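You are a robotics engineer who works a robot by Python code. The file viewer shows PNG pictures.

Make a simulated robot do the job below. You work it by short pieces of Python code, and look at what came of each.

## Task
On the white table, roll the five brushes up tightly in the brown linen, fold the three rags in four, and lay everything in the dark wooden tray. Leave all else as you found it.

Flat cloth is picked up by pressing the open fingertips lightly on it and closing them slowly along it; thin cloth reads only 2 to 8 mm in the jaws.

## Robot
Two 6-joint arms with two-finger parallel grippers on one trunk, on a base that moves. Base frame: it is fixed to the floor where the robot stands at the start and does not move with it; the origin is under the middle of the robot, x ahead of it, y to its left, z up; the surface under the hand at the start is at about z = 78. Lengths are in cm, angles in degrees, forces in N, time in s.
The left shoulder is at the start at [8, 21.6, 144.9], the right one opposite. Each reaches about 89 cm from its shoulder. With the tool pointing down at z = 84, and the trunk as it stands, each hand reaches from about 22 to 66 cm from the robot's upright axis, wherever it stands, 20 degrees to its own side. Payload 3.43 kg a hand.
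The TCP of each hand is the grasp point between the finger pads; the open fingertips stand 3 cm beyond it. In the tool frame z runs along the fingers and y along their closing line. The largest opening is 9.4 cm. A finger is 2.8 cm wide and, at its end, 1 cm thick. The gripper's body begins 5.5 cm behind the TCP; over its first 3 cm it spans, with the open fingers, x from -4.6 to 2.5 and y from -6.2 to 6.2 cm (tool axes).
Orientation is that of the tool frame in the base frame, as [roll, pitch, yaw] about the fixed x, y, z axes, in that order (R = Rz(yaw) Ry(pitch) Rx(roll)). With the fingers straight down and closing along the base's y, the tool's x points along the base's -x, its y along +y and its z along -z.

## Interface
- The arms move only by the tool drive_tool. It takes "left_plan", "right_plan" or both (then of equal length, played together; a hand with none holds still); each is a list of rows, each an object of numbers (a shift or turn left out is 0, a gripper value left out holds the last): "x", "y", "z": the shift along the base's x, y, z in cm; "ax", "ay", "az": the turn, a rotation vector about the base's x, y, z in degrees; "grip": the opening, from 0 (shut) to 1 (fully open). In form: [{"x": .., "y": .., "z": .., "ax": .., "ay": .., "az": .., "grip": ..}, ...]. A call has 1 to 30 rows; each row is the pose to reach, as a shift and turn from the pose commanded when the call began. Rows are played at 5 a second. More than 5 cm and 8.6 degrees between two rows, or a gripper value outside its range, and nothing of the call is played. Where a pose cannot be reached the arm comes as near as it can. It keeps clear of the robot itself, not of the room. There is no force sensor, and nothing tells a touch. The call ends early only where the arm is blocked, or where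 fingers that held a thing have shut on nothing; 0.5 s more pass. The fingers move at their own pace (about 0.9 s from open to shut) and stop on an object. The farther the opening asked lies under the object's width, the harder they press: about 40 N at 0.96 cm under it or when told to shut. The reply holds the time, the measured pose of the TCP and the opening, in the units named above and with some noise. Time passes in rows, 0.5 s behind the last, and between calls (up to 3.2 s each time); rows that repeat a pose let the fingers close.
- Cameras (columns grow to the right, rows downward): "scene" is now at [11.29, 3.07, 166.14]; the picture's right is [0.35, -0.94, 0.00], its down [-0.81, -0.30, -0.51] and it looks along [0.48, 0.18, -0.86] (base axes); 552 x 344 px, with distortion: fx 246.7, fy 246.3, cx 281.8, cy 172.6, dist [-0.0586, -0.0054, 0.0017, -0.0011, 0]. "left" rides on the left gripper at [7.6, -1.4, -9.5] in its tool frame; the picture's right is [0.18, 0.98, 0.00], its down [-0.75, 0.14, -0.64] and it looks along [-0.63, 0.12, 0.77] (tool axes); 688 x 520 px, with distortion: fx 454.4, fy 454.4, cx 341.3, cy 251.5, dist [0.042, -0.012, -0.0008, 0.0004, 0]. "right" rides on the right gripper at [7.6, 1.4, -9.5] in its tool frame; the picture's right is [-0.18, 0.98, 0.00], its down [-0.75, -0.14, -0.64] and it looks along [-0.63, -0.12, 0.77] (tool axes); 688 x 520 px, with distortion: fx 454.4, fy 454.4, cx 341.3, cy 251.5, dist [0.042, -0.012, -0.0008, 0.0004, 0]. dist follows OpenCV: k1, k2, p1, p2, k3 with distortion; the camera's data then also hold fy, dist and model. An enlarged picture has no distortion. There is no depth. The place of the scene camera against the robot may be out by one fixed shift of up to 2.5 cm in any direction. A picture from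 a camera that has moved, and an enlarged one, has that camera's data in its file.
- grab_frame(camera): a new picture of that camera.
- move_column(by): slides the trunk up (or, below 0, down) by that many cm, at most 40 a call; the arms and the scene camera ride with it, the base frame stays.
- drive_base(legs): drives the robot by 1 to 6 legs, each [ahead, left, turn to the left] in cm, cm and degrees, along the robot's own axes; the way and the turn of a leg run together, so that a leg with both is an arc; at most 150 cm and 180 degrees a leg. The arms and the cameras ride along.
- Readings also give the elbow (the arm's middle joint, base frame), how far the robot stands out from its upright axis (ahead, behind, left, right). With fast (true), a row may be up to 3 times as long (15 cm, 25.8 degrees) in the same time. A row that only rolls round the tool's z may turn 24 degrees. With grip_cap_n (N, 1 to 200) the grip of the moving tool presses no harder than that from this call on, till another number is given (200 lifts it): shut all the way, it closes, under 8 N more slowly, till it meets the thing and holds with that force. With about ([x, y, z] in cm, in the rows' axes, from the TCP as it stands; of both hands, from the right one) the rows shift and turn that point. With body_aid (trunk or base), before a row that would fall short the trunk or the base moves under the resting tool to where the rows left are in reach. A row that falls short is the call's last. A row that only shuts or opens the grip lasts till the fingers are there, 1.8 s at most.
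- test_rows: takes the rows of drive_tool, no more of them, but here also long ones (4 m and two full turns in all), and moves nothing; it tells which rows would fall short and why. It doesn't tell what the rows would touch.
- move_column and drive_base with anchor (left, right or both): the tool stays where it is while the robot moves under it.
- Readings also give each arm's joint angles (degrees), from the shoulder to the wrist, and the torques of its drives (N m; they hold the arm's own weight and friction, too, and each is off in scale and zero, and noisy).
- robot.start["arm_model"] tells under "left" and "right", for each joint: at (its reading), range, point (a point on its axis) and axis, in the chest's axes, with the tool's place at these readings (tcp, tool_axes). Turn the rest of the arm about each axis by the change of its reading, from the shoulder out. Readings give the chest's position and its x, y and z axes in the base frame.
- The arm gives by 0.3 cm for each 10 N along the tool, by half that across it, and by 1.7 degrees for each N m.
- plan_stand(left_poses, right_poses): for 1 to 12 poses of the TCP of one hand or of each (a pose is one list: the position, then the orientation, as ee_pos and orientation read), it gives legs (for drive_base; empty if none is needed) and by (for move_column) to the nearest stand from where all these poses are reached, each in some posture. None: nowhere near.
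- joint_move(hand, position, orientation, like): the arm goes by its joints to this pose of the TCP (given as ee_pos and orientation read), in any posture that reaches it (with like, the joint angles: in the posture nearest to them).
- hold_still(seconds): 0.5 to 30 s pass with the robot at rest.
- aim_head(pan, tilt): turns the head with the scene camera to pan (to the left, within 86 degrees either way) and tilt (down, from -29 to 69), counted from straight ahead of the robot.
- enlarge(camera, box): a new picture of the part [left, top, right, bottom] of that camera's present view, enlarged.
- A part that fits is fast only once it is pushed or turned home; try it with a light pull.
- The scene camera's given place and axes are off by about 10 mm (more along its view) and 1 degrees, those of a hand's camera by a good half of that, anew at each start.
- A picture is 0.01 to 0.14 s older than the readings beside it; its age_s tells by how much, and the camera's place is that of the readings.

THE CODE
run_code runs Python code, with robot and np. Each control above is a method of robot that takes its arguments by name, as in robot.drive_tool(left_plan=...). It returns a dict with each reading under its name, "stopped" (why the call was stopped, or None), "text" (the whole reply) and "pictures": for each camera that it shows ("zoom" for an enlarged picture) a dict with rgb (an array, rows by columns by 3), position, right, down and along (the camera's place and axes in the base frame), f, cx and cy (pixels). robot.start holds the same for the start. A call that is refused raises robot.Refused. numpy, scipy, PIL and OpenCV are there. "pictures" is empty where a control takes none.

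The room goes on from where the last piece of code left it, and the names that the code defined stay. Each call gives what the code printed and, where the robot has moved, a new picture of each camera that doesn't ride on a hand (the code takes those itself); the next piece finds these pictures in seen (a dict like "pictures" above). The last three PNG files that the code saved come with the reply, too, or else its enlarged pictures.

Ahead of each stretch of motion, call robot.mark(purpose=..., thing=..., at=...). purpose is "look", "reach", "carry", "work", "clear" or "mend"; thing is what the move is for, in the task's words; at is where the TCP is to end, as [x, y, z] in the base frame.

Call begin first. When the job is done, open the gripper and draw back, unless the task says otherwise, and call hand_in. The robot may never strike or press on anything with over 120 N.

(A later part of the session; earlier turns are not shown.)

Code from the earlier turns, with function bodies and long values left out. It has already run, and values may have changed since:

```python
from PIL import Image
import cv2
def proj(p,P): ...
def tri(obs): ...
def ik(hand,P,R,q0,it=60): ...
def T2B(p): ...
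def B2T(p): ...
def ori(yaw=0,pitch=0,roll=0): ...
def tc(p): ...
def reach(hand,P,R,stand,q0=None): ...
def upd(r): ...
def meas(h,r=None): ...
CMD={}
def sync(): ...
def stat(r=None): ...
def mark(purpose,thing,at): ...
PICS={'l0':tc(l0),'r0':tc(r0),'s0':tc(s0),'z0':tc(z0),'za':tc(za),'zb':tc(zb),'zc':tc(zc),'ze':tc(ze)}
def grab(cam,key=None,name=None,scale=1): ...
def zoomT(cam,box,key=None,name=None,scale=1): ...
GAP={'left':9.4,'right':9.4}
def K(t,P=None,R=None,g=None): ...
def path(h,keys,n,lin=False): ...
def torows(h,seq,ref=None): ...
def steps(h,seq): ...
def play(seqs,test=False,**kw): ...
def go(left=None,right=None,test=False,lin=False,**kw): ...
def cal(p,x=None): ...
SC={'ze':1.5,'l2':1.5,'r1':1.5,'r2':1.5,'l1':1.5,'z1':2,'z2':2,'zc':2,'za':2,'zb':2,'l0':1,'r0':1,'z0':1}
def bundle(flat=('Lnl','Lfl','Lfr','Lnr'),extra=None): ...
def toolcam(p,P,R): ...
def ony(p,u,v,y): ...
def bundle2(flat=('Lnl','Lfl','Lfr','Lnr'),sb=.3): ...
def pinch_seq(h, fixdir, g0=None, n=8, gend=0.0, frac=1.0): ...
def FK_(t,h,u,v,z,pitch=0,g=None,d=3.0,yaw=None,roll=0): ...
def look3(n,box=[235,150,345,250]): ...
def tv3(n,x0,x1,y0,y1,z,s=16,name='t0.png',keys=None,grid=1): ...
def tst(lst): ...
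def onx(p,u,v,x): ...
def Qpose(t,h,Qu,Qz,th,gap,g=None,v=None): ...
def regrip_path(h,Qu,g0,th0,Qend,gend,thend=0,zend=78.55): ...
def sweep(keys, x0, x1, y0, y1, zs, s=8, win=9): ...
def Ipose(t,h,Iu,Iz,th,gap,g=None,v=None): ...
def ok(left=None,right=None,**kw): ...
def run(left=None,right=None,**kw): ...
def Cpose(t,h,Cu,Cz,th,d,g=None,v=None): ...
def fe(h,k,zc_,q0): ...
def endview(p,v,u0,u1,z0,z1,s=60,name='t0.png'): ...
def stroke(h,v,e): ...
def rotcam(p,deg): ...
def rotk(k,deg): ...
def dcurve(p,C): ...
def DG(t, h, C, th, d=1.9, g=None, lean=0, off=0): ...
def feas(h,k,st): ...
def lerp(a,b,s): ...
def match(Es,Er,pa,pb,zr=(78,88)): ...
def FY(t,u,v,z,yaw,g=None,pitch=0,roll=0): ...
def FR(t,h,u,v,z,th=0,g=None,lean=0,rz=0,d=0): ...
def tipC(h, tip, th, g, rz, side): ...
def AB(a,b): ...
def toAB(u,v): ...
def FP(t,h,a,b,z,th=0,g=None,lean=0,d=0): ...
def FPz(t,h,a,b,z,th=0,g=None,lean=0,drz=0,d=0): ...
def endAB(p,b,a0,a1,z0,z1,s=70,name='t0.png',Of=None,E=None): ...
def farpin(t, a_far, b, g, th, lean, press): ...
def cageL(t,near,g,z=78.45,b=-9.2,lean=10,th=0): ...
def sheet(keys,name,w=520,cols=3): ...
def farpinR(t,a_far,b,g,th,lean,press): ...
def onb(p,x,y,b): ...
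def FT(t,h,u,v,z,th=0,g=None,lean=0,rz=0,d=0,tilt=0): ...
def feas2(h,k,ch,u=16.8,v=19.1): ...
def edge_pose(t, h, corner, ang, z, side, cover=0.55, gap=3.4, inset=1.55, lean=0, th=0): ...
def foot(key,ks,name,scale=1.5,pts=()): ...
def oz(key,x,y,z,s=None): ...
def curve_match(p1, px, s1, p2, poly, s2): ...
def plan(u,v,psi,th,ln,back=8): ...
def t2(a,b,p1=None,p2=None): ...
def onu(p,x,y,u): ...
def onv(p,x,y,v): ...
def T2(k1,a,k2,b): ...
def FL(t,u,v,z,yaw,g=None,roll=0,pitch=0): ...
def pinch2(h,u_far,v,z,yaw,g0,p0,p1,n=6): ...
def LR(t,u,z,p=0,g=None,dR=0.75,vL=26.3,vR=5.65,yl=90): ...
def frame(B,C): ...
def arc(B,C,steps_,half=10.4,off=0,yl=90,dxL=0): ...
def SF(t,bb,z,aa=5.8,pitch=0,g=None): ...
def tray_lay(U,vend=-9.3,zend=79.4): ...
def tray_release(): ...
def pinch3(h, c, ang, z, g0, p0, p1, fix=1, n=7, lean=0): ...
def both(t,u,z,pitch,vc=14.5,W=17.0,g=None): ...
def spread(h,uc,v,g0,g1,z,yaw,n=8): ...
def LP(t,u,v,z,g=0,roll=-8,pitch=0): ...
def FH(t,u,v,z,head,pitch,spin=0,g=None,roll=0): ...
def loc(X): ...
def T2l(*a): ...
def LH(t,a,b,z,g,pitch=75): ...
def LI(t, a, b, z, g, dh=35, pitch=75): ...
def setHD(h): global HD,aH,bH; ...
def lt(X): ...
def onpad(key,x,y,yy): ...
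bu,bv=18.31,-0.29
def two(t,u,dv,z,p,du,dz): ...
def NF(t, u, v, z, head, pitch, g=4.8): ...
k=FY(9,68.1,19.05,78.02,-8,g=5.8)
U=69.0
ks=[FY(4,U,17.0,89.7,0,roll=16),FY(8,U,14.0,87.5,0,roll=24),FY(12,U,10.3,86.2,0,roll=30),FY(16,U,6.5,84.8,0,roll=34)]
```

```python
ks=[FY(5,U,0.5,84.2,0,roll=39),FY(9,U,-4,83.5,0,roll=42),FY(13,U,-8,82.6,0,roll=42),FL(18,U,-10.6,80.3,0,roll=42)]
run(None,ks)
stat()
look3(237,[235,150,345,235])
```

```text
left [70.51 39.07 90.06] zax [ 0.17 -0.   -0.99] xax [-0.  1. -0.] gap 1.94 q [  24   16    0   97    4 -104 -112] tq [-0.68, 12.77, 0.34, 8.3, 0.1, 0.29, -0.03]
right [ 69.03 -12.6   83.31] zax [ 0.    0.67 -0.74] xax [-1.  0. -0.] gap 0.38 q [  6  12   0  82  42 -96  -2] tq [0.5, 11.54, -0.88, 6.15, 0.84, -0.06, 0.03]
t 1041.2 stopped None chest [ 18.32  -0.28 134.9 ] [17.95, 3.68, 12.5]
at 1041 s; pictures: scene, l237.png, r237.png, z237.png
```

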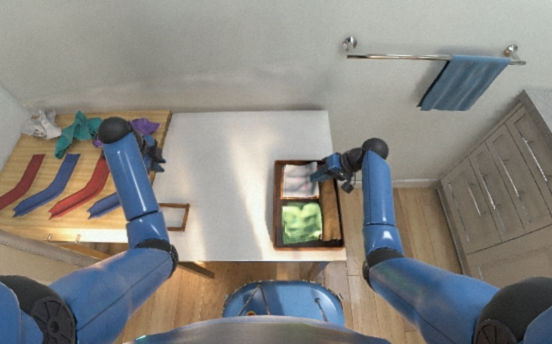

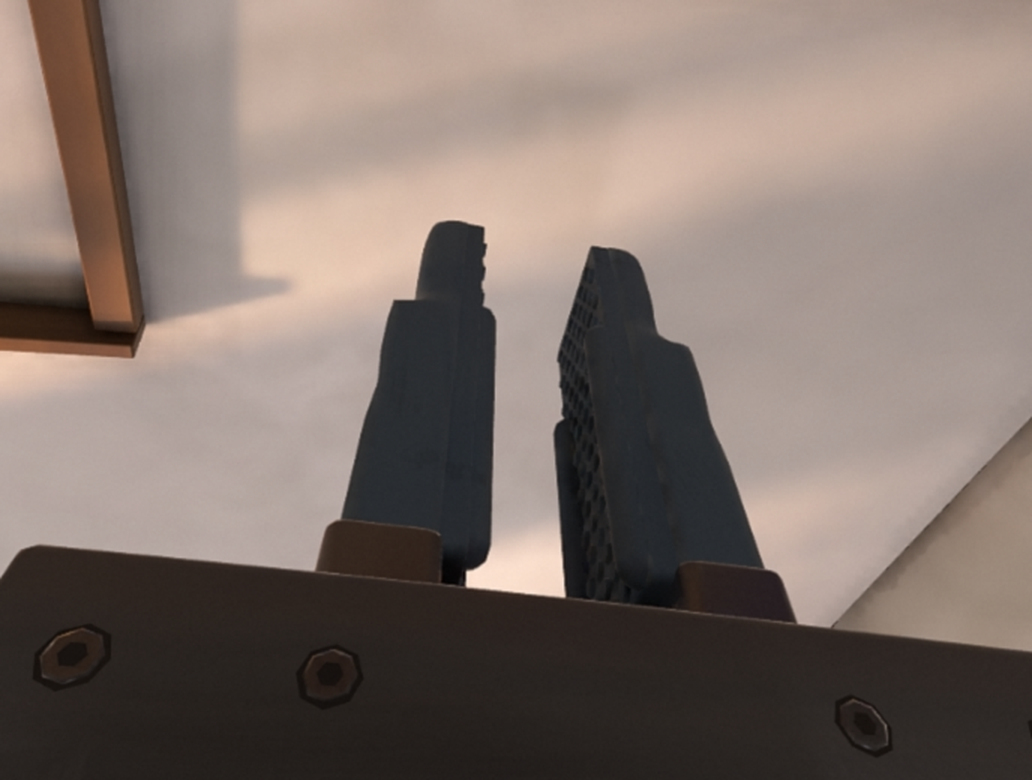

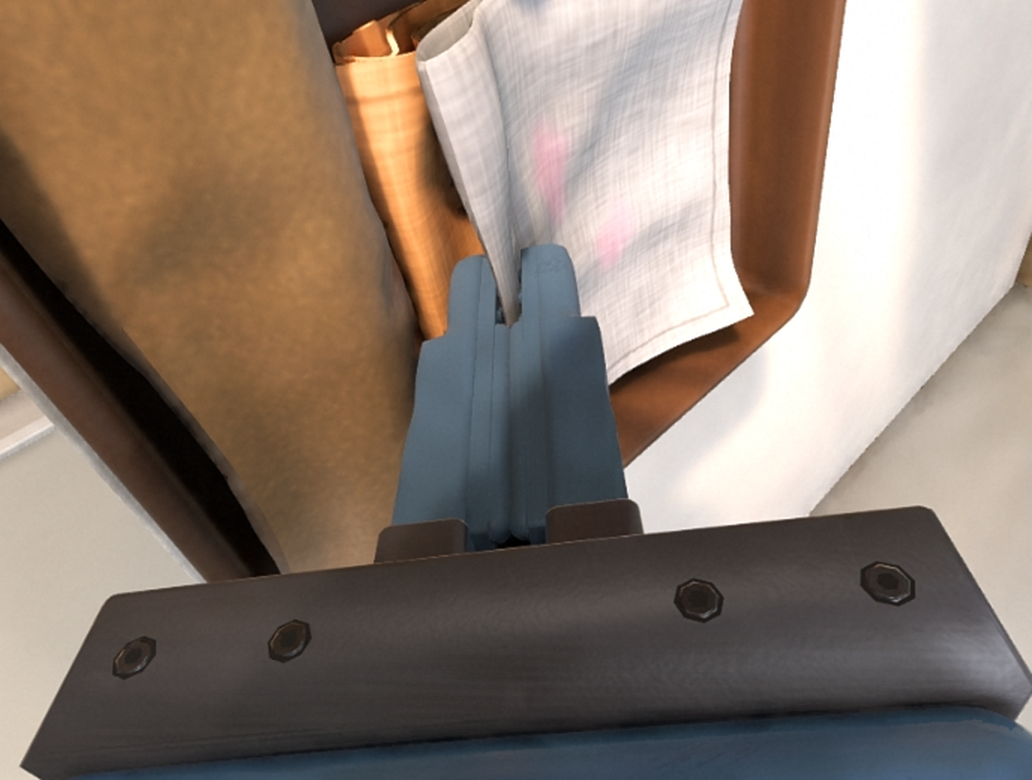

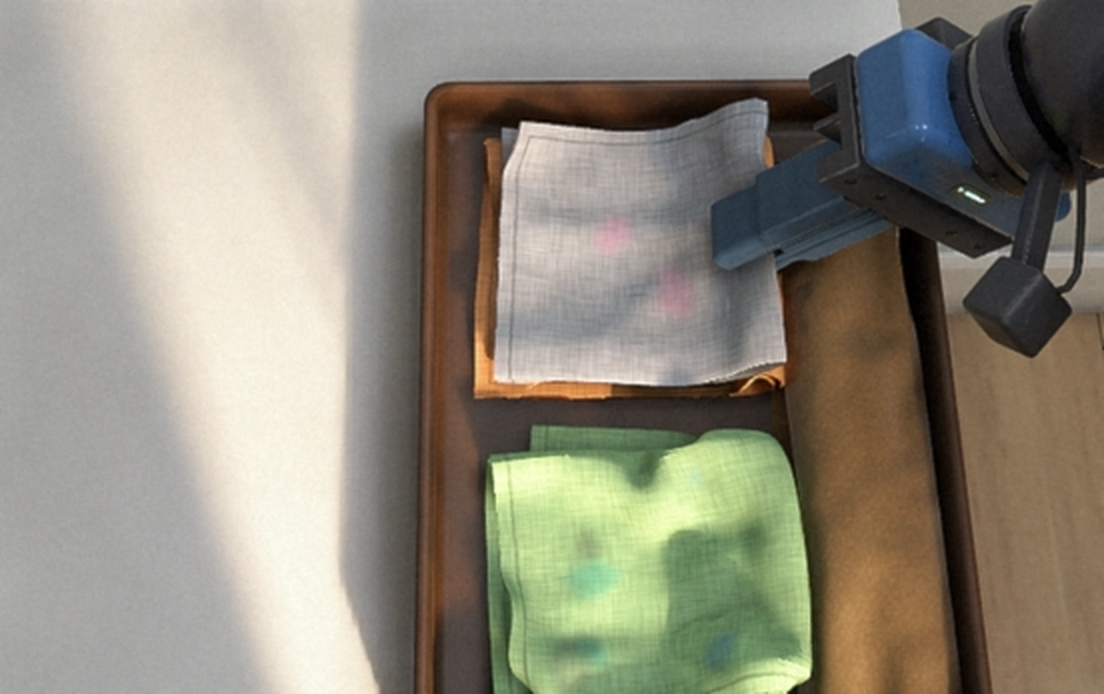

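```python
ks=tray_release(); GAP['right']=0.38
print(ok(None,ks))
P,R=CMD['right']; y=R[:,1]; zf=R[:,2]; up=y if y[2]>0 else -y
ks=[K(4,P+up*0.9,R,2.1),K(9,P+up*0.9-zf*4,R,2.1),FY(15,U-1,-13.5,87.5,0,g=2.1,roll=28,pitch=4)]
mark('clear','grey rag',ks[-1]['P'])
run(None,ks)
stat()
grab('right','r238','r238.png',1.5); SC['r238']=1.5
zoomT('scene',[262,152,352,256],'z238','z238.png',2); SC['z238']=2
```

```text
True
left [70.49 39.08 90.07] zax [ 0.17 -0.   -0.99] xax [-0.  1. -0.] gap 1.94 q [  24   16    0   97    4 -104 -112] tq [-0.19, 12.83, 0.1, 8.22, 0.1, 0.27, -0.02]
right [ 67.83 -14.86  90.19] zax [ 0.07  0.48 -0.88] xax [-1.    0.01 -0.07] gap 2.08 q [   4    9    0  103   30 -107    6] tq [0.38, 10.88, -0.86, 5.74, 0.5, 0.01, 0.05]
t 1044.6 stopped None chest [ 18.3   -0.27 134.9 ] [17.95, 3.68, 12.5]
at 1045 s; pictures: scene, r238.png, z238.png
```

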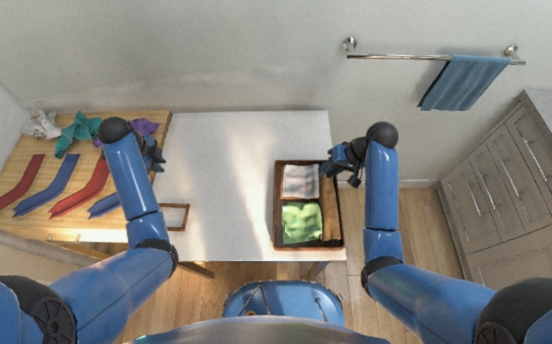

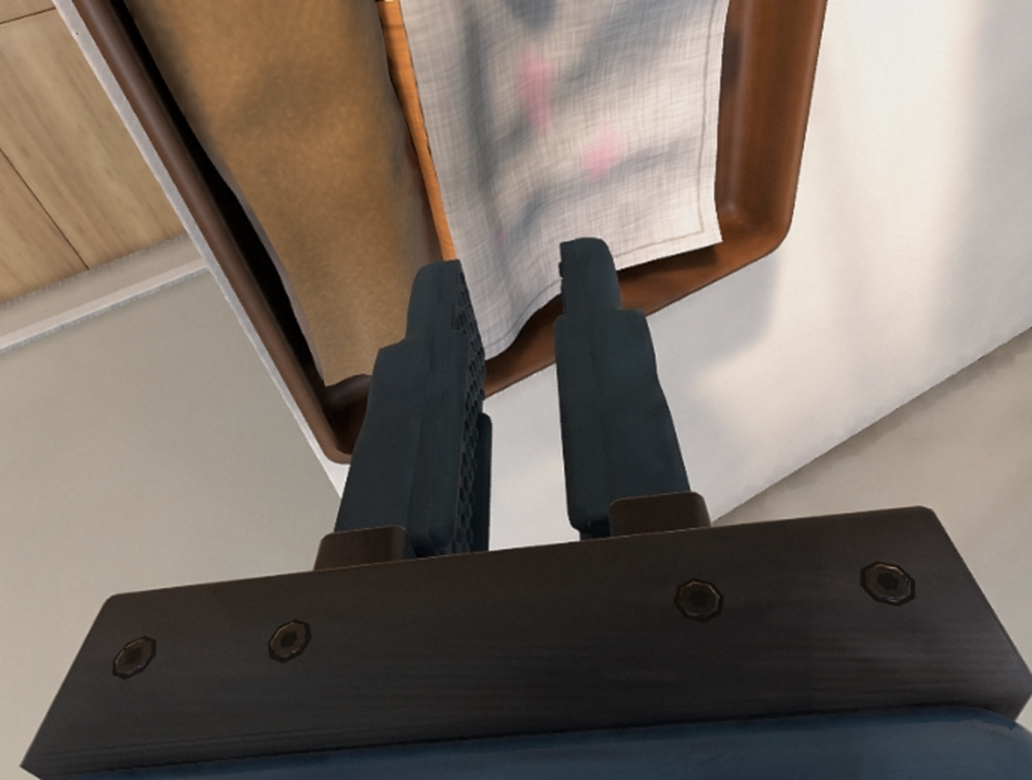

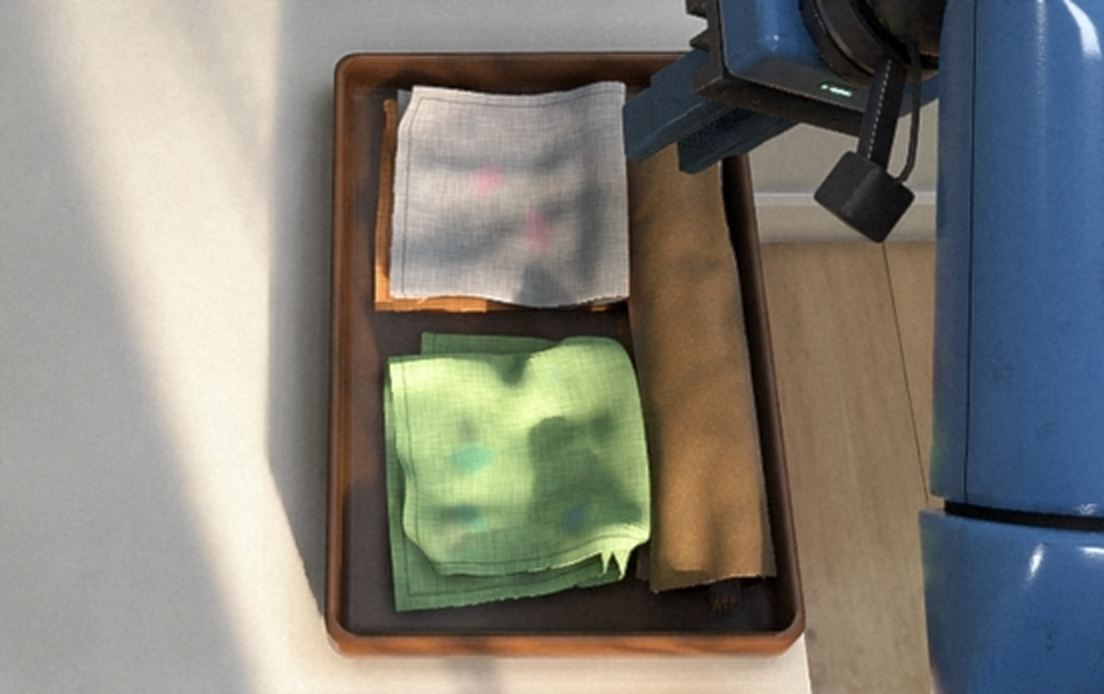

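```python
zoomT('scene',[276,158,340,204],'a238','a238.png',2); SC['a238']=2
zoomT('scene',[276,198,348,252],'b238','b238.png',2); SC['b238']=2
print('grey far-left top corner',T2('r238',(721,241),'z238',(414,85)))
print('grey fold far',T2('r238',(484,358),'z238',(625,83)))
print('pink1',T2('r238',(601,155),'z238',(486,181)))
print('pink2',T2('r238',(537,88),'z238',(537,227)))
for nm,xy in [('gNL',(391,297)),('gNR',(629,297)),('oNL',(375,309)),('oFL',(385,99))]: print(nm,oz('z238',*xy,80))
```

```text
grey far-left top corner (array([74.58, -1.9 , 81.65]), [0.02, 0.02])
grey fold far (array([ 74.29, -12.86,  82.13]), [0.1, 0.1])
pink1 (array([70.26, -5.68, 79.22]), [0.09, 0.09])
pink2 (array([67.11, -8.18, 79.73]), [0.1, 0.1])
gNL [63.22 -0.67 80.  ]
gNR [ 63.19 -12.58  80.  ]
oNL [62.58  0.13 80.  ]
oFL [74.72 -0.37 80.  ]
at 1045 s; pictures: a238.png, b238.png
```

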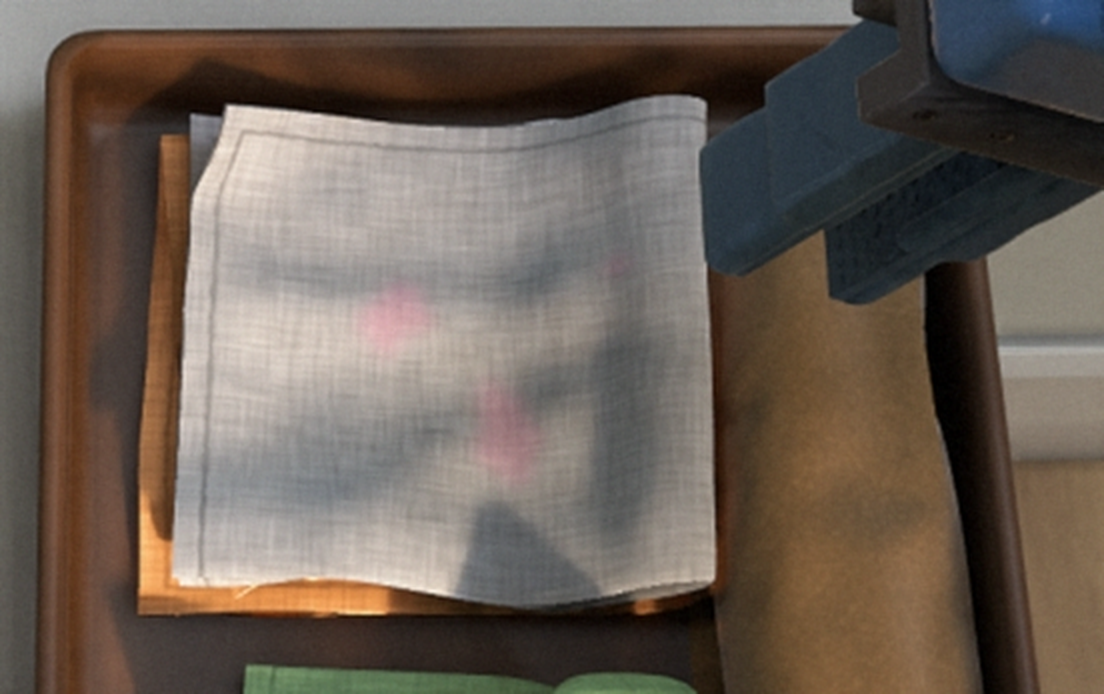

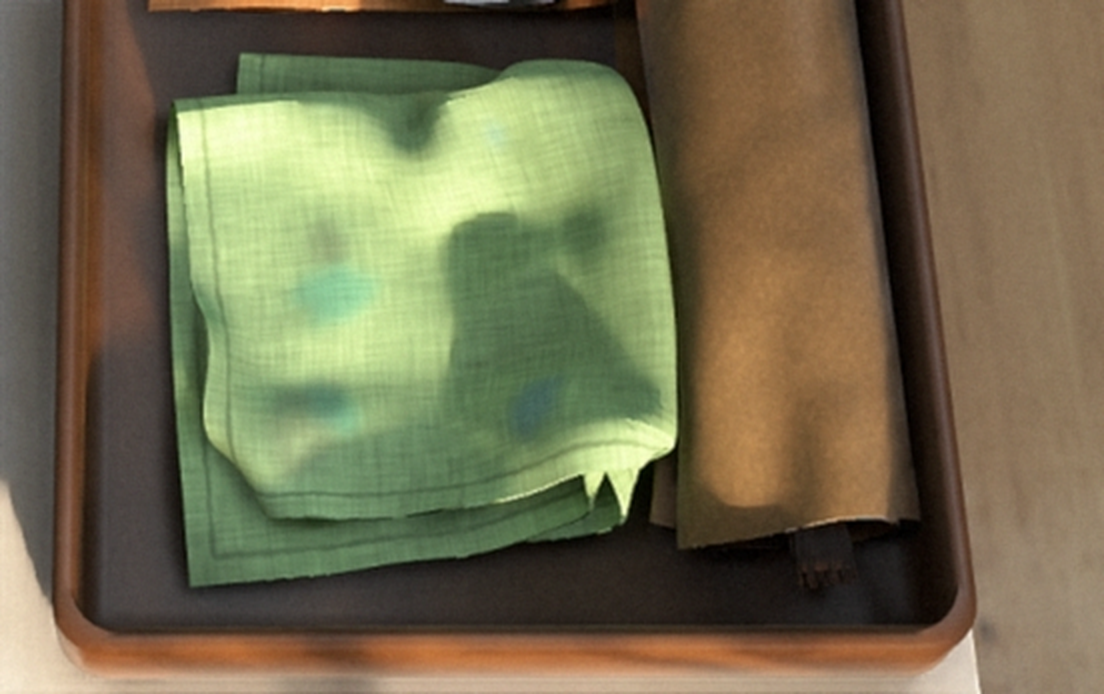

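```python
for xy in [(383,45),(410,140),(440,260)]: print('roll edge r',oz('r238',*xy,79.3),oz('r238',*xy,80.3))
for xy in [(640,20),(660,150),(680,500),(680,547),(650,522),(918,520),(860,20)]: print('roll b',xy,oz('b238',*xy,78.8),oz('b238',*xy,80))
for nm,xy,z in [('gBotCorner',(190,586),78.7),('tuckA',(205,430),79.6),('tuckB',(270,515),79.6),('topFL',(172,101),79.3),('botFL',(238,53),78.8),('foldFar',(610,65),80.8),('foldNear',(677,445),81),('foldNearBot',(625,520),79),('dip',(415,120),79.5)]: print(nm,oz('b238',*xy,z))
print(robot.start['arm_model']['right'].keys() if hasattr(robot.start['arm_model']['right'],'keys') else '')
for ch in [134.9,140]:
  for yaw in [-90,90]:
    print(ch,yaw,[feas2('right',FY(0,u,v,z,yaw),ch,bu,bv) for u,v,z in [(68.9,-10.7,79.2),(55,-10.7,79.0),(55,-10.7,84),(51,-2,84)]])
```

```text
roll edge r [ 64.53 -12.6   79.3 ] [ 64.22 -12.9   80.3 ]
roll edge r [ 67.28 -12.55  79.3 ] [ 66.84 -12.85  80.3 ]
roll edge r [ 71.67 -12.62  79.3 ] [ 71.   -12.91  80.3 ]
roll b (640, 20) [ 62.71 -12.77  78.8 ] [ 62.21 -12.58  80.  ]
roll b (660, 150) [ 59.1  -13.02  78.8 ] [ 58.66 -12.83  80.  ]
roll b (680, 500) [ 50.11 -12.82  78.8 ] [ 49.8  -12.63  80.  ]
roll b (680, 547) [ 48.97 -12.73  78.8 ] [ 48.69 -12.55  80.  ]
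roll b (650, 522) [ 49.57 -12.05  78.8 ] [ 49.28 -11.88  80.  ]
roll b (918, 520) [ 49.61 -18.55  78.8 ] [ 49.32 -18.28  80.  ]
roll b (860, 20) [ 62.7  -18.55  78.8 ] [ 62.19 -18.27  80.  ]
gBotCorner [48.08 -0.88 78.7 ]
tuckA [51.62 -1.26 79.6 ]
tuckB [49.56 -2.81 79.6 ]
topFL [60.28 -0.45 79.3 ]
botFL [61.81 -2.18 78.8 ]
foldFar [ 60.64 -11.61  80.8 ]
foldNear [ 50.86 -12.51  81.  ]
foldNearBot [ 49.57 -11.42  79.  ]
dip [59.67 -6.69 79.5 ]
dict_keys(['at', 'range', 'point', 'axis', 'slides', 'tcp', 'tool_axes'])
134.9 -90 [(array([ -15,   14,    0,   87,    0, -100,  105]), np.float64(0.0)), (array([ -21,   -7,    0,  111,    0, -104,  111]), np.float64(0.0)), (array([ -21,   -6,    0,  119,    0, -113,  111]), np.float64(0.0)), (array([ -39,   -4,    0,  117,    0, -113,  129]), np.float64(0.0))]
134.9 90 [(array([ -15,   14,    0,   87,    0, -100,  -75]), np.float64(0.0)), (array([ -21,   -7,    0,  111,    0, -104,  -69]), np.float64(0.0)), (array([ -21,   -6,    0,  119,    0, -113,  -69]), np.float64(0.01)), (array([ -39,   -4,    0,  117,    0, -113,  -51]), np.float64(0.0))]
140 -90 [(array([-15,  14,   0,  77,   0, -91, 105]), np.float64(0.0)), (array([-21,  -8,   0, 102,   0, -95, 111]), np.float64(0.0)), (array([ -21,   -7,    0,  111,    0, -104,  111]), np.float64(0.0)), (array([ -39,   -6,    0,  110,    0, -104,  129]), np.float64(0.01))]
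140 90 [(array([-15,  14,   0,  77,   0, -91, -75]), np.float64(0.0)), (array([-21,  -8,   0, 102,   0, -95, -69]), np.float64(0.0)), (array([ -21,   -7,    0,  111,    0, -104,  -69]), np.float64(0.0)), (array([ -39,   -6,    0,  110,    0, -104,  -51]), np.float64(0.0))]
at 1045 s; pictures: none, as the robot has not moved
```

```python
ks=[FY(13,68.9,-10.7,85.5,-90,g=7.2),FY(18,68.9,-10.7,81.5,-90,g=7.2),FY(23,68.9,-10.7,79.2,-90,g=7.2),FY(25,68.9,-10.7,79.2,-90,g=7.2)]
mark('work','grey rag',ks[-1]['P'])
run(None,ks)
stat()
grab('right','r239','r239.png',1.5); SC['r239']=1.5
zoomT('scene',[262,152,352,256],'z239','z239.png',2); SC['z239']=2
```

```text
left [70.46 39.08 90.07] zax [ 0.17 -0.   -0.99] xax [-0.  1. -0.] gap 1.94 q [  24   16    0   97    4 -104 -112] tq [-0.3, 12.87, 0.18, 8.23, 0.09, 0.25, 0.0]
right [ 68.94 -10.62  82.49] zax [ 0.01 -0.   -1.  ] xax [ 0.01  1.   -0.  ] gap 7.24 q [ -15   14    0   88    0 -100  105] tq [0.04, 8.11, -0.84, 4.24, 0.09, -0.16, 0.04]
t 1049.7 stopped None chest [ 18.25  -0.26 134.91] [17.95, 3.68, 12.5]
at 1050 s; pictures: scene, r239.png, z239.png
```

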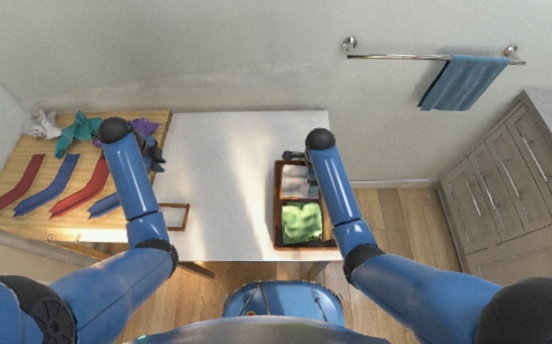

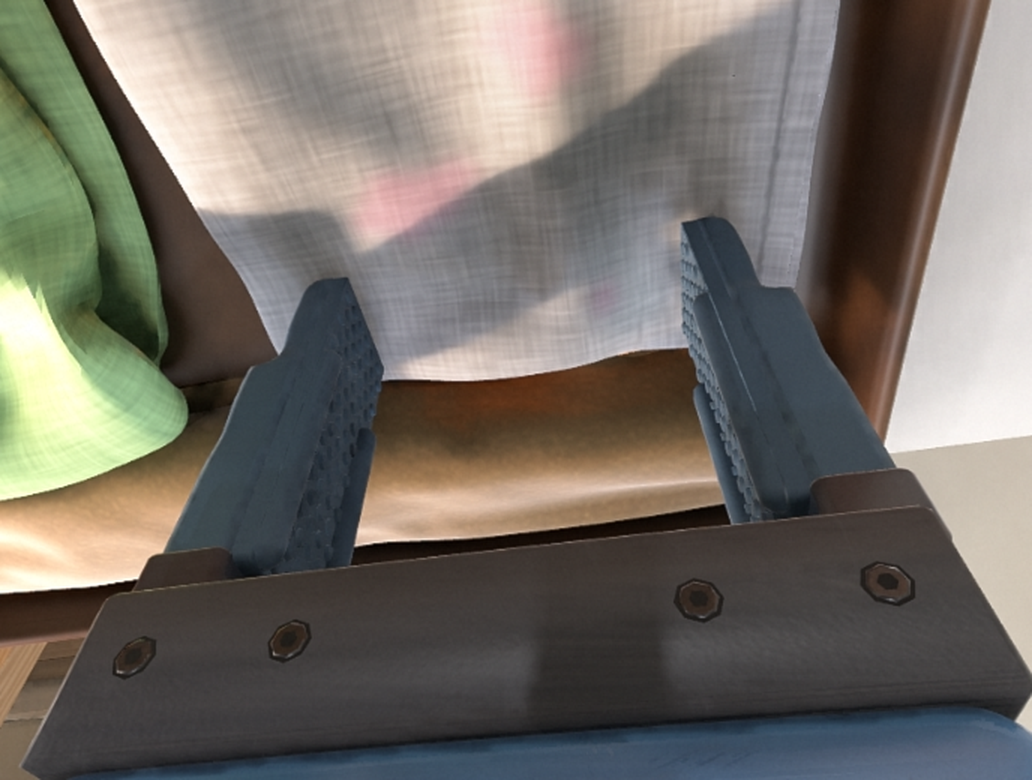

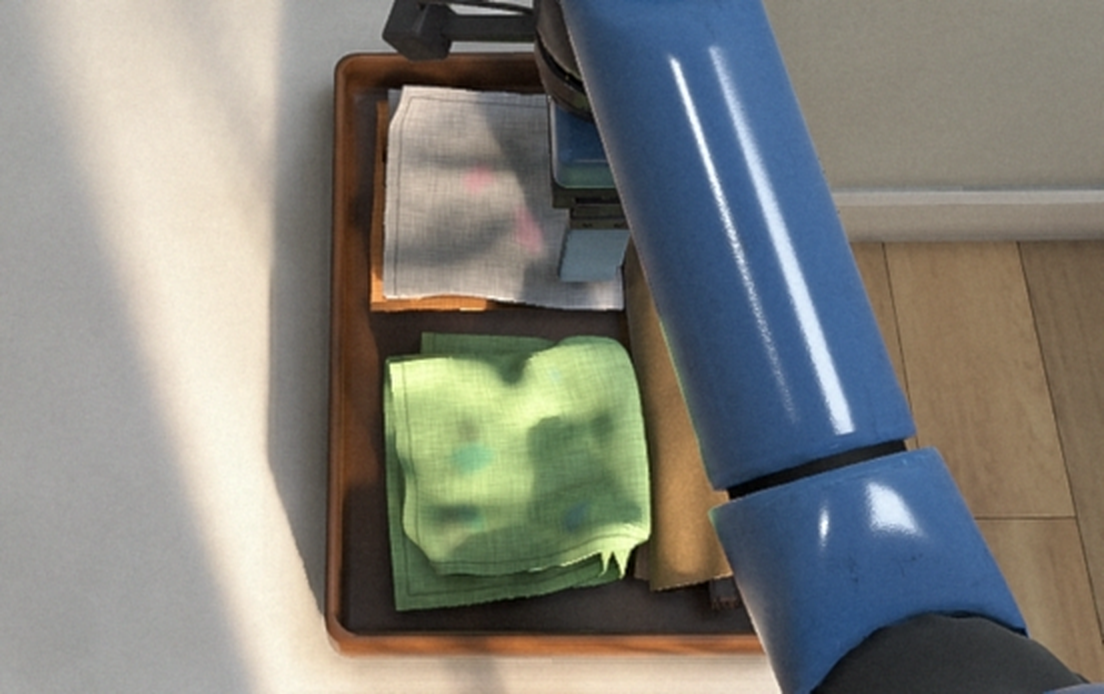

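```python
ks=[FY(5,68.9,-10.7,83.5,-90,g=7.2),FY(14,53.5,-3.0,85.0,-90,g=7.2,pitch=4)]
mark('reach','green rag',ks[-1]['P'])
run(None,ks)
stat()
grab('right','r240','r240.png',1.5); SC['r240']=1.5
zoomT('scene',[262,152,352,256],'z240','z240.png',2); SC['z240']=2
```

```text
left [70.51 39.07 90.06] zax [ 0.17 -0.   -0.99] xax [-0.  1. -0.] gap 1.94 q [  24   16    0   97    4 -104 -112] tq [-0.69, 12.97, 0.36, 8.54, 0.12, 0.32, -0.03]
right [53.3  -2.99 87.97] zax [ 0.07 -0.   -1.  ] xax [0.01 1.   0.  ] gap 7.26 q [ -36   -4    0  118   -3 -111  126] tq [-0.1, 6.83, -0.84, 5.86, -0.09, -0.03, 0.08]
t 1053.0 stopped None chest [ 18.32  -0.28 134.9 ] [17.95, 3.68, 12.5]
at 1053 s; pictures: scene, r240.png, z240.png
```

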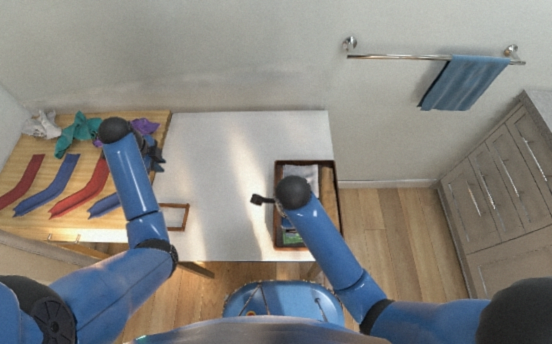

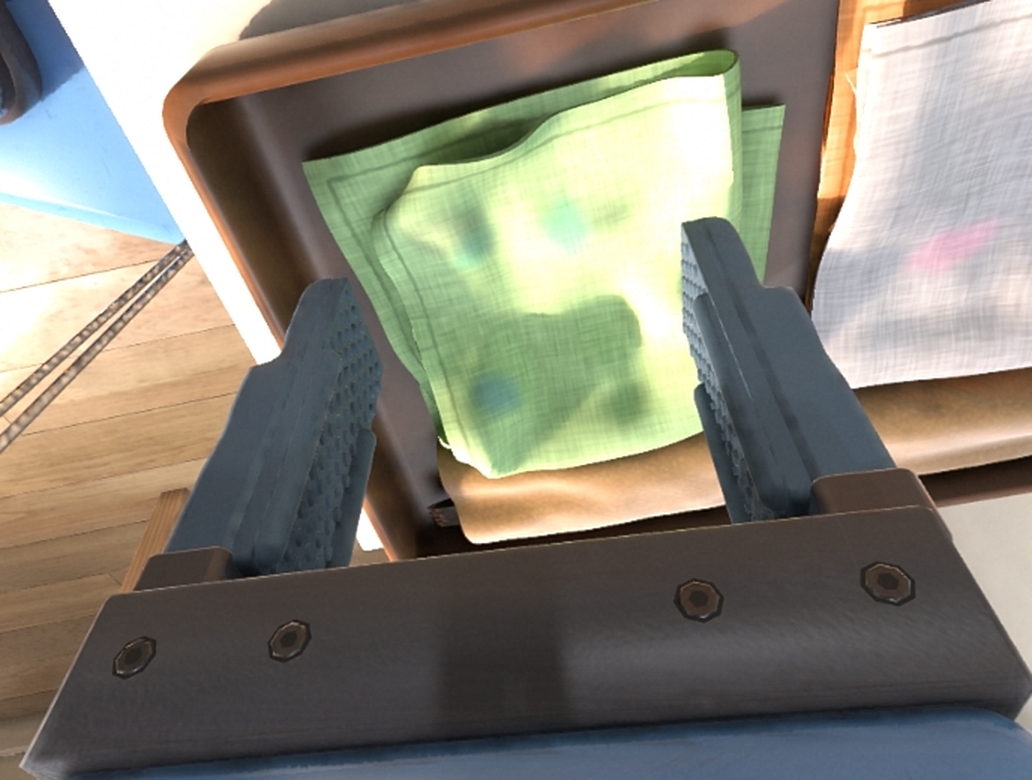

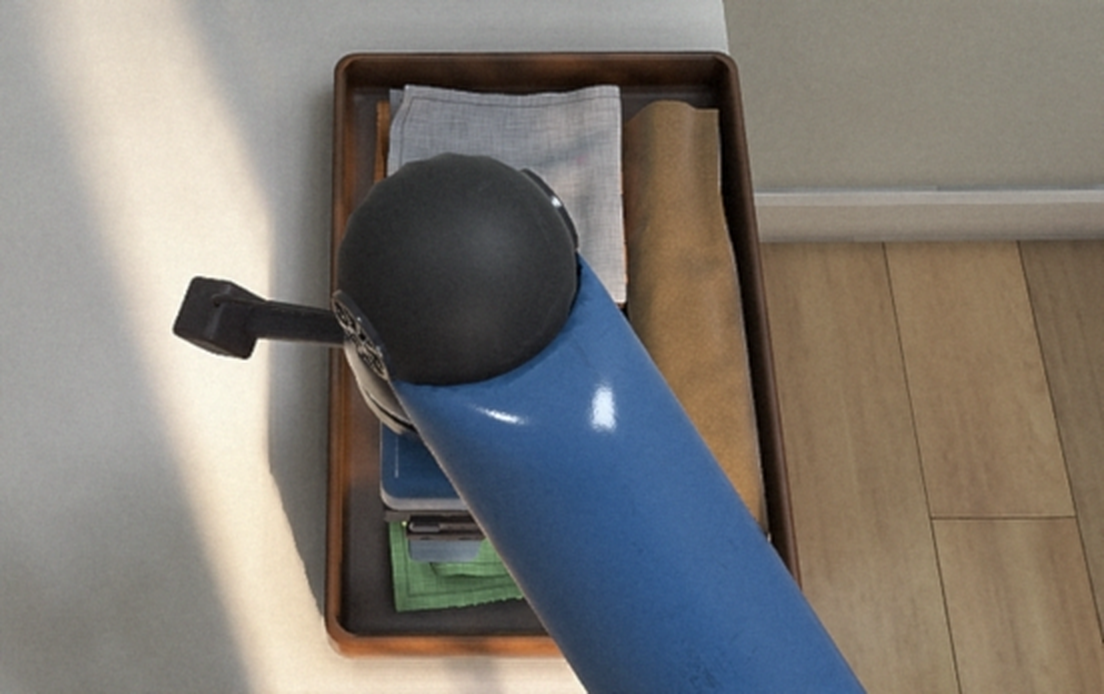

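```python
zoomT('right',[190,50,390,210],'e240','e240.png',1.5); SC['e240']=1.5
print('tuckA',T2('r240',(416,168),'b238',(205,430)))
print('tuckB',T2('r240',(373,222),'b238',(270,515)))
print('L2corner',T2('r240',(303,162),'b238',(190,586)))
print('teal',T2('r240',(568,220),'b238',(335,290)))
print('blue1',T2('r240',(474,240),'b238',(335,408)))
print('blue2',T2('r240',(492,390),'b238',(532,408)))
print('olive',T2('r240',(628,402),'b238',(582,230)))
print('foldnear',T2('r240',(493,477),'b238',(677,445)))
print('topFL',T2('r240',(723,75),'b238',(178,112)))
print('botFL',T2('r240',(785,104),'b238',(238,53)))
print('grey near fold',T2('r240',(855,386),'z240',(625,302)))
```

```text
tuckA (array([51.37, -1.25, 80.51]), [0.0, 0.0])
tuckB (array([49.57, -2.84, 79.66]), [0.04, 0.04])
L2corner (array([48.07, -0.95, 78.97]), [0.08, 0.08])
teal (array([55.31, -4.52, 78.87]), [0.07, 0.07])
blue1 (array([52.3 , -4.45, 79.01]), [0.03, 0.03])
blue2 (array([51.81, -9.12, 80.73]), [0.03, 0.03])
olive (array([ 56.23, -10.6 ,  80.95]), [0.01, 0.01])
foldnear (array([ 50.92, -12.53,  81.34]), [0.17, 0.17])
topFL (array([59.48, -0.61, 80.52]), [0.03, 0.03])
botFL (array([61.57, -2.17, 79.32]), [0.02, 0.02])
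grey near fold (array([ 63.5 , -12.22,  80.43]), [0.72, 0.72])
at 1053 s; pictures: e240.png
```

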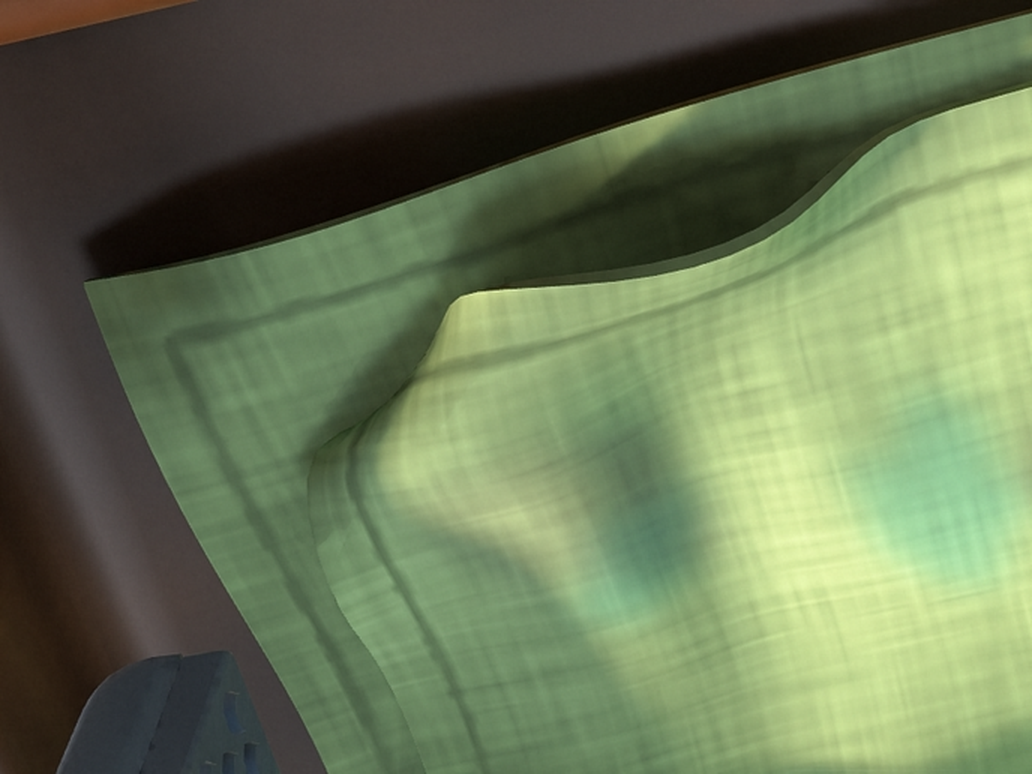

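```python
zoomT('right',[230,120,390,330],'g240','g240.png',1.5); SC['g240']=1.5
p=PICS['b238']; im=cv2.resize(p['rgb'][150:320,60:360],None,fx=4,fy=4,interpolation=cv2.INTER_CUBIC); Image.fromarray(im).save('b238crop.png')
print(PICS['b238']['rgb'].shape)
```

```text
(347, 552, 3)
at 1053 s; pictures: g240.png, b238crop.png
```

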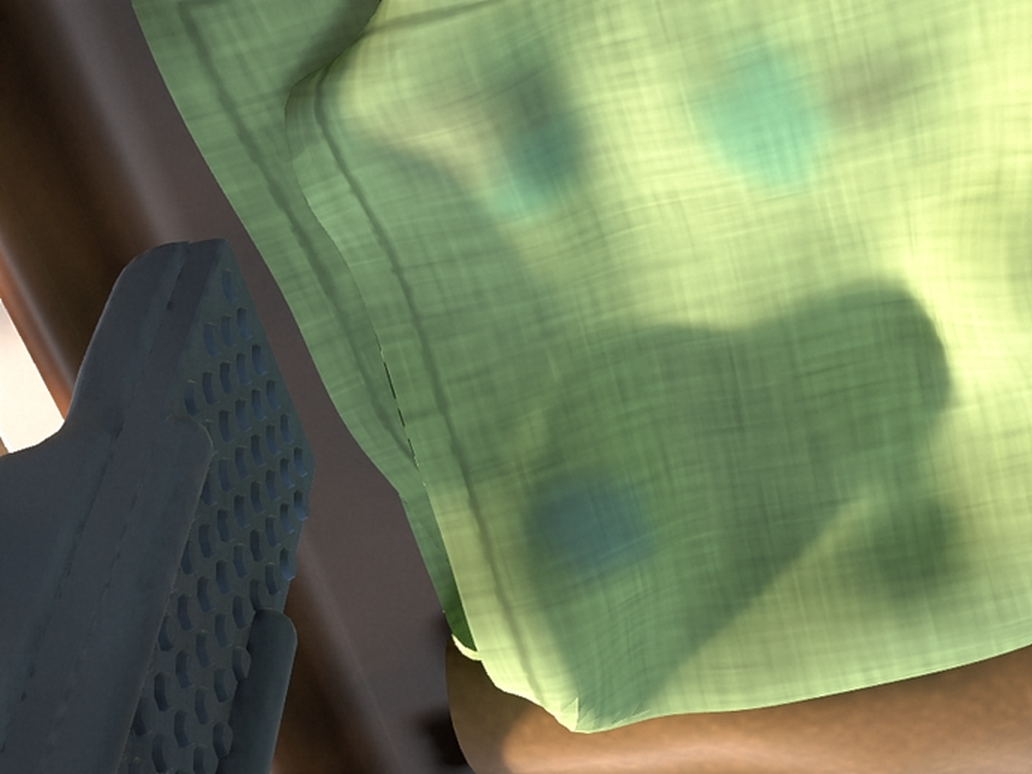

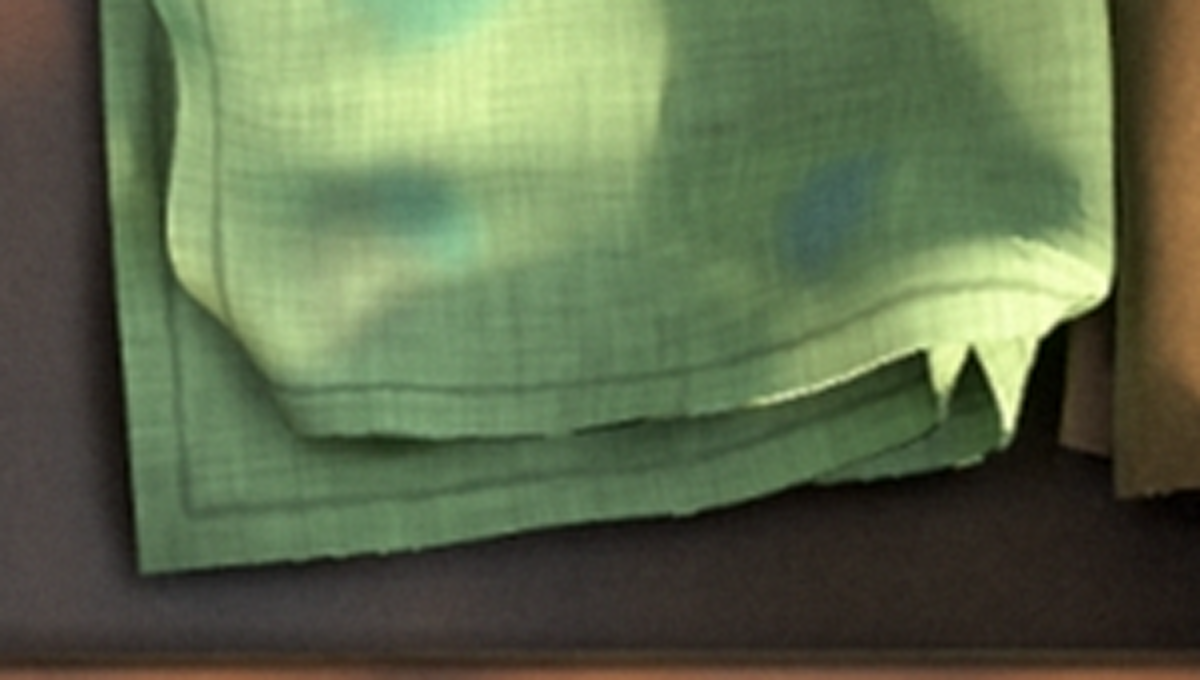

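```python
pe,pb,pg=cal('e240'),cal('b238'),cal('g240')
polyT=[(215,445),(206,435),(204,405),(209,355),(205,320),(197,300),(190,270),(183,190),(178,112)]
for px in [(455,298),(520,290),(620,280),(720,258),(790,218),(850,158),(900,125),(1030,88)]: print('top',px,curve_match(pe,px,1.5,pb,polyT,2)[:2])
polyL=[(190,586),(180,440),(171,300),(168,150)]
for px in [(85,281),(300,238),(500,168),(700,103),(1030,15)]: print('L2',px,curve_match(pe,px,1.5,pb,polyL,2)[:2])
polyN=[(250,500),(270,517),(330,519),(400,516),(495,502),(580,474)]
for px in [(290,105),(288,150),(310,205),(352,280),(380,345),(415,465),(450,570)]: print('near',px,curve_match(pg,px,1.5,pb,polyN,2)[:2])
polyN2=[(190,586),(320,576),(460,557),(530,540),(590,512)]
for px in [(135,10),(200,160),(280,290),(335,410),(398,490)]: print('nearL2',px,curve_match(pg,px,1.5,pb,polyN2,2)[:2])
```

```text
top (455, 298) (array([51.37, -1.27, 80.48]), np.float64(0.0))
top (520, 290) (array([51.93, -1.23, 80.7 ]), np.float64(0.0))
top (620, 280) (array([52.74, -1.31, 80.72]), np.float64(0.0))
top (720, 258) (array([53.56, -1.31, 80.7 ]), np.float64(0.0))
top (790, 218) (array([54.18, -1.26, 80.3 ]), np.float64(0.0))
top (850, 158) (array([54.77, -1.12, 79.67]), np.float64(0.0))
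top (900, 125) (array([55.23, -1.01, 79.46]), np.float64(0.0))
top (1030, 88) (array([56.31, -0.84, 79.74]), np.float64(0.0))
L2 (85, 281) (array([48.19, -0.87, 79.39]), np.float64(0.01))
L2 (300, 238) (array([50.2 , -0.72, 79.93]), np.float64(0.0))
L2 (500, 168) (array([51.91, -0.61, 79.6 ]), np.float64(0.0))
L2 (700, 103) (array([53.64, -0.5 , 79.47]), np.float64(0.01))
L2 (1030, 15) (array([56.41, -0.41, 79.28]), np.float64(0.02))
near (290, 105) (array([49.54, -3.  , 79.44]), np.float64(0.0))
near (288, 150) (array([49.43, -3.36, 79.86]), np.float64(0.0))
near (310, 205) (array([49.43, -4.21, 79.72]), np.float64(0.0))
near (352, 280) (array([49.55, -5.55, 79.42]), np.float64(0.01))
near (380, 345) (array([49.63, -6.53, 79.54]), np.float64(0.0))
near (415, 465) (array([49.7 , -8.12, 80.19]), np.float64(0.0))
near (450, 570) (array([49.88, -9.3 , 81.09]), np.float64(0.01))
nearL2 (135, 10) (array([48.06, -1.61, 79.05]), np.float64(0.01))
nearL2 (200, 160) (array([48.17, -3.59, 79.17]), np.float64(0.0))
nearL2 (280, 290) (array([48.48, -5.74, 78.99]), np.float64(0.0))
nearL2 (335, 410) (array([48.68, -7.62, 79.27]), np.float64(0.01))
nearL2 (398, 490) (array([49.12, -9.26, 79.22]), np.float64(0.01))
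at 1053 s; pictures: none, as the robot has not moved
```

```python
p=cal('r237'); k=FL(0,69.0,-10.6,80.3,0,roll=42); P,R=k['P'],k['R']
for s in [1.5,2,2.5,3]:
    print(s,[np.round(proj(p,P+R@np.array([1.4,-(0.19+th),3-s]))[0]*1.5).astype(int) for th in (1.0,1.5)])
print('tip',np.round(proj(p,P+R@np.array([1.4,-0.19,3]))[0]*1.5))
def UF(t,u,v,z,phi,g=3.0,yaw=0,pitch=0):
    # lower finger's inner tip edge (centre) at (u,v,z); fingers lean toward -v by phi
    k=FH(t,0,0,0,yaw,pitch,spin=0,g=g,roll=-phi); R=k['R']; y=R[:,1]
    k['P']=np.array([u,v,z])-y*g/2-3*R[:,2]; return k
k=UF(0,52.95,-0.6,80.0,20); print(k['P'],k['R'])
for ch in [134.9,140]:
    print(ch,[feas2('right',UF(0,u,v,z,ph),ch,bu,bv) for u,v,z,ph in [(52.95,-0.6,84,20),(52.95,-0.6,80,20),(50,-3.4,80.4,20),(49.5,-2,80,35)]])
for xy in [(360,300),(345,420),(342,500)]: print('rim',xy,oz('z238',*xy,81.5))
for xy in [(300,85),(420,50),(540,20)]: print('rim r',xy,oz('r240',*xy,81.5),oz('r240',*xy,78.7))
```

```text
1.5 [array([451, 292]), array([427, 296])]
2 [array([450, 306]), array([425, 310])]
2.5 [array([448, 321]), array([422, 325])]
3 [array([446, 337]), array([420, 341])]
tip [501. 247.]
[52.95 -0.98 83.33] [[-1.    0.    0.  ]
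 [ 0.    0.94 -0.34]
 [ 0.   -0.34 -0.94]]
134.9 [(array([ -46,    6,    0,  104,  -17, -115,   39]), np.float64(4.48)), (array([ -46,    5,    0,   98,  -15, -115,   41]), np.float64(0.9)), (array([ -47,   -1,    0,  106,  -15, -115,   41]), np.float64(1.77)), (array([ -54,    7,    0,   92,  -24, -115,   45]), np.float64(5.34))]
140 [(array([ -46,    5,    0,   96,  -15, -115,   42]), np.float64(0.0)), (array([ -46,    5,    0,   89,  -14, -108,   44]), np.float64(0.0)), (array([ -47,   -2,    0,   97,  -14, -110,   43]), np.float64(0.0)), (array([ -54,    7,    0,   82,  -22, -115,   49]), np.float64(0.81))]
rim (360, 300) [62.42  0.85 81.5 ]
rim (345, 420) [56.28  1.51 81.5 ]
rim (342, 500) [52.44  1.61 81.5 ]
rim r (300, 85) [49.48  1.55 81.5 ] [48.74  0.87 78.7 ]
rim r (420, 50) [52.34  1.73 81.5 ] [52.08  1.07 78.7 ]
rim r (540, 20) [55.08  1.78 81.5 ] [55.28  1.13 78.7 ]
at 1053 s; pictures: none, as the robot has not moved
```

```python
k=UF(0,52.95,-0.55,80.05,22)
mark('mend','green rag',k['P'])
upd(robot.move_column(by=9,anchor='right')); sync(); stat()
ks=[UF(13,52.95,-0.4,83.0,22),UF(19,52.95,-0.55,80.05,22)]
run(None,ks)
stat()
grab('right','r241','r241.png',1.5); SC['r241']=1.5
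zoomT('scene',[262,160,345,256],'z241','z241.png',2); SC['z241']=2
```

```text
left [70.49 39.06 99.  ] zax [ 0.17 -0.   -0.99] xax [-0.  1. -0.] gap 1.94 q [  24   16    0   97    4 -104 -112] tq [-0.41, 13.07, 0.07, 8.07, 0.09, 0.38, 0.01]
right [53.29 -2.98 87.96] zax [ 0.07 -0.   -1.  ] xax [ 0.01  1.   -0.  ] gap 7.26 q [-37  -6   0 104  -3 -95 127] tq [0.43, 5.8, -0.88, 6.34, -0.04, 0.1, 0.02]
t 1054.9 stopped None chest [ 18.31  -0.28 143.92] [17.95, 3.68, 12.5]
left [70.51 39.07 99.02] zax [ 0.17 -0.   -0.99] xax [-0.  1. -0.] gap 1.94 q [  24   16    0   97    4 -104 -112] tq [-0.52, 12.59, 0.45, 8.27, 0.12, 0.23, 0.05]
right [52.97 -0.81 83.41] zax [-0.   -0.38 -0.93] xax [-1.  0.  0.] gap 3.05 q [ -47    6    0   80  -15 -102   46] tq [0.41, 9.75, -0.95, 5.4, -0.28, -0.32, 0.04]
t 1059.2 stopped None chest [ 18.32  -0.27 143.91] [17.95, 3.68, 12.5]
at 1059 s; pictures: scene, r241.png, z241.png
```

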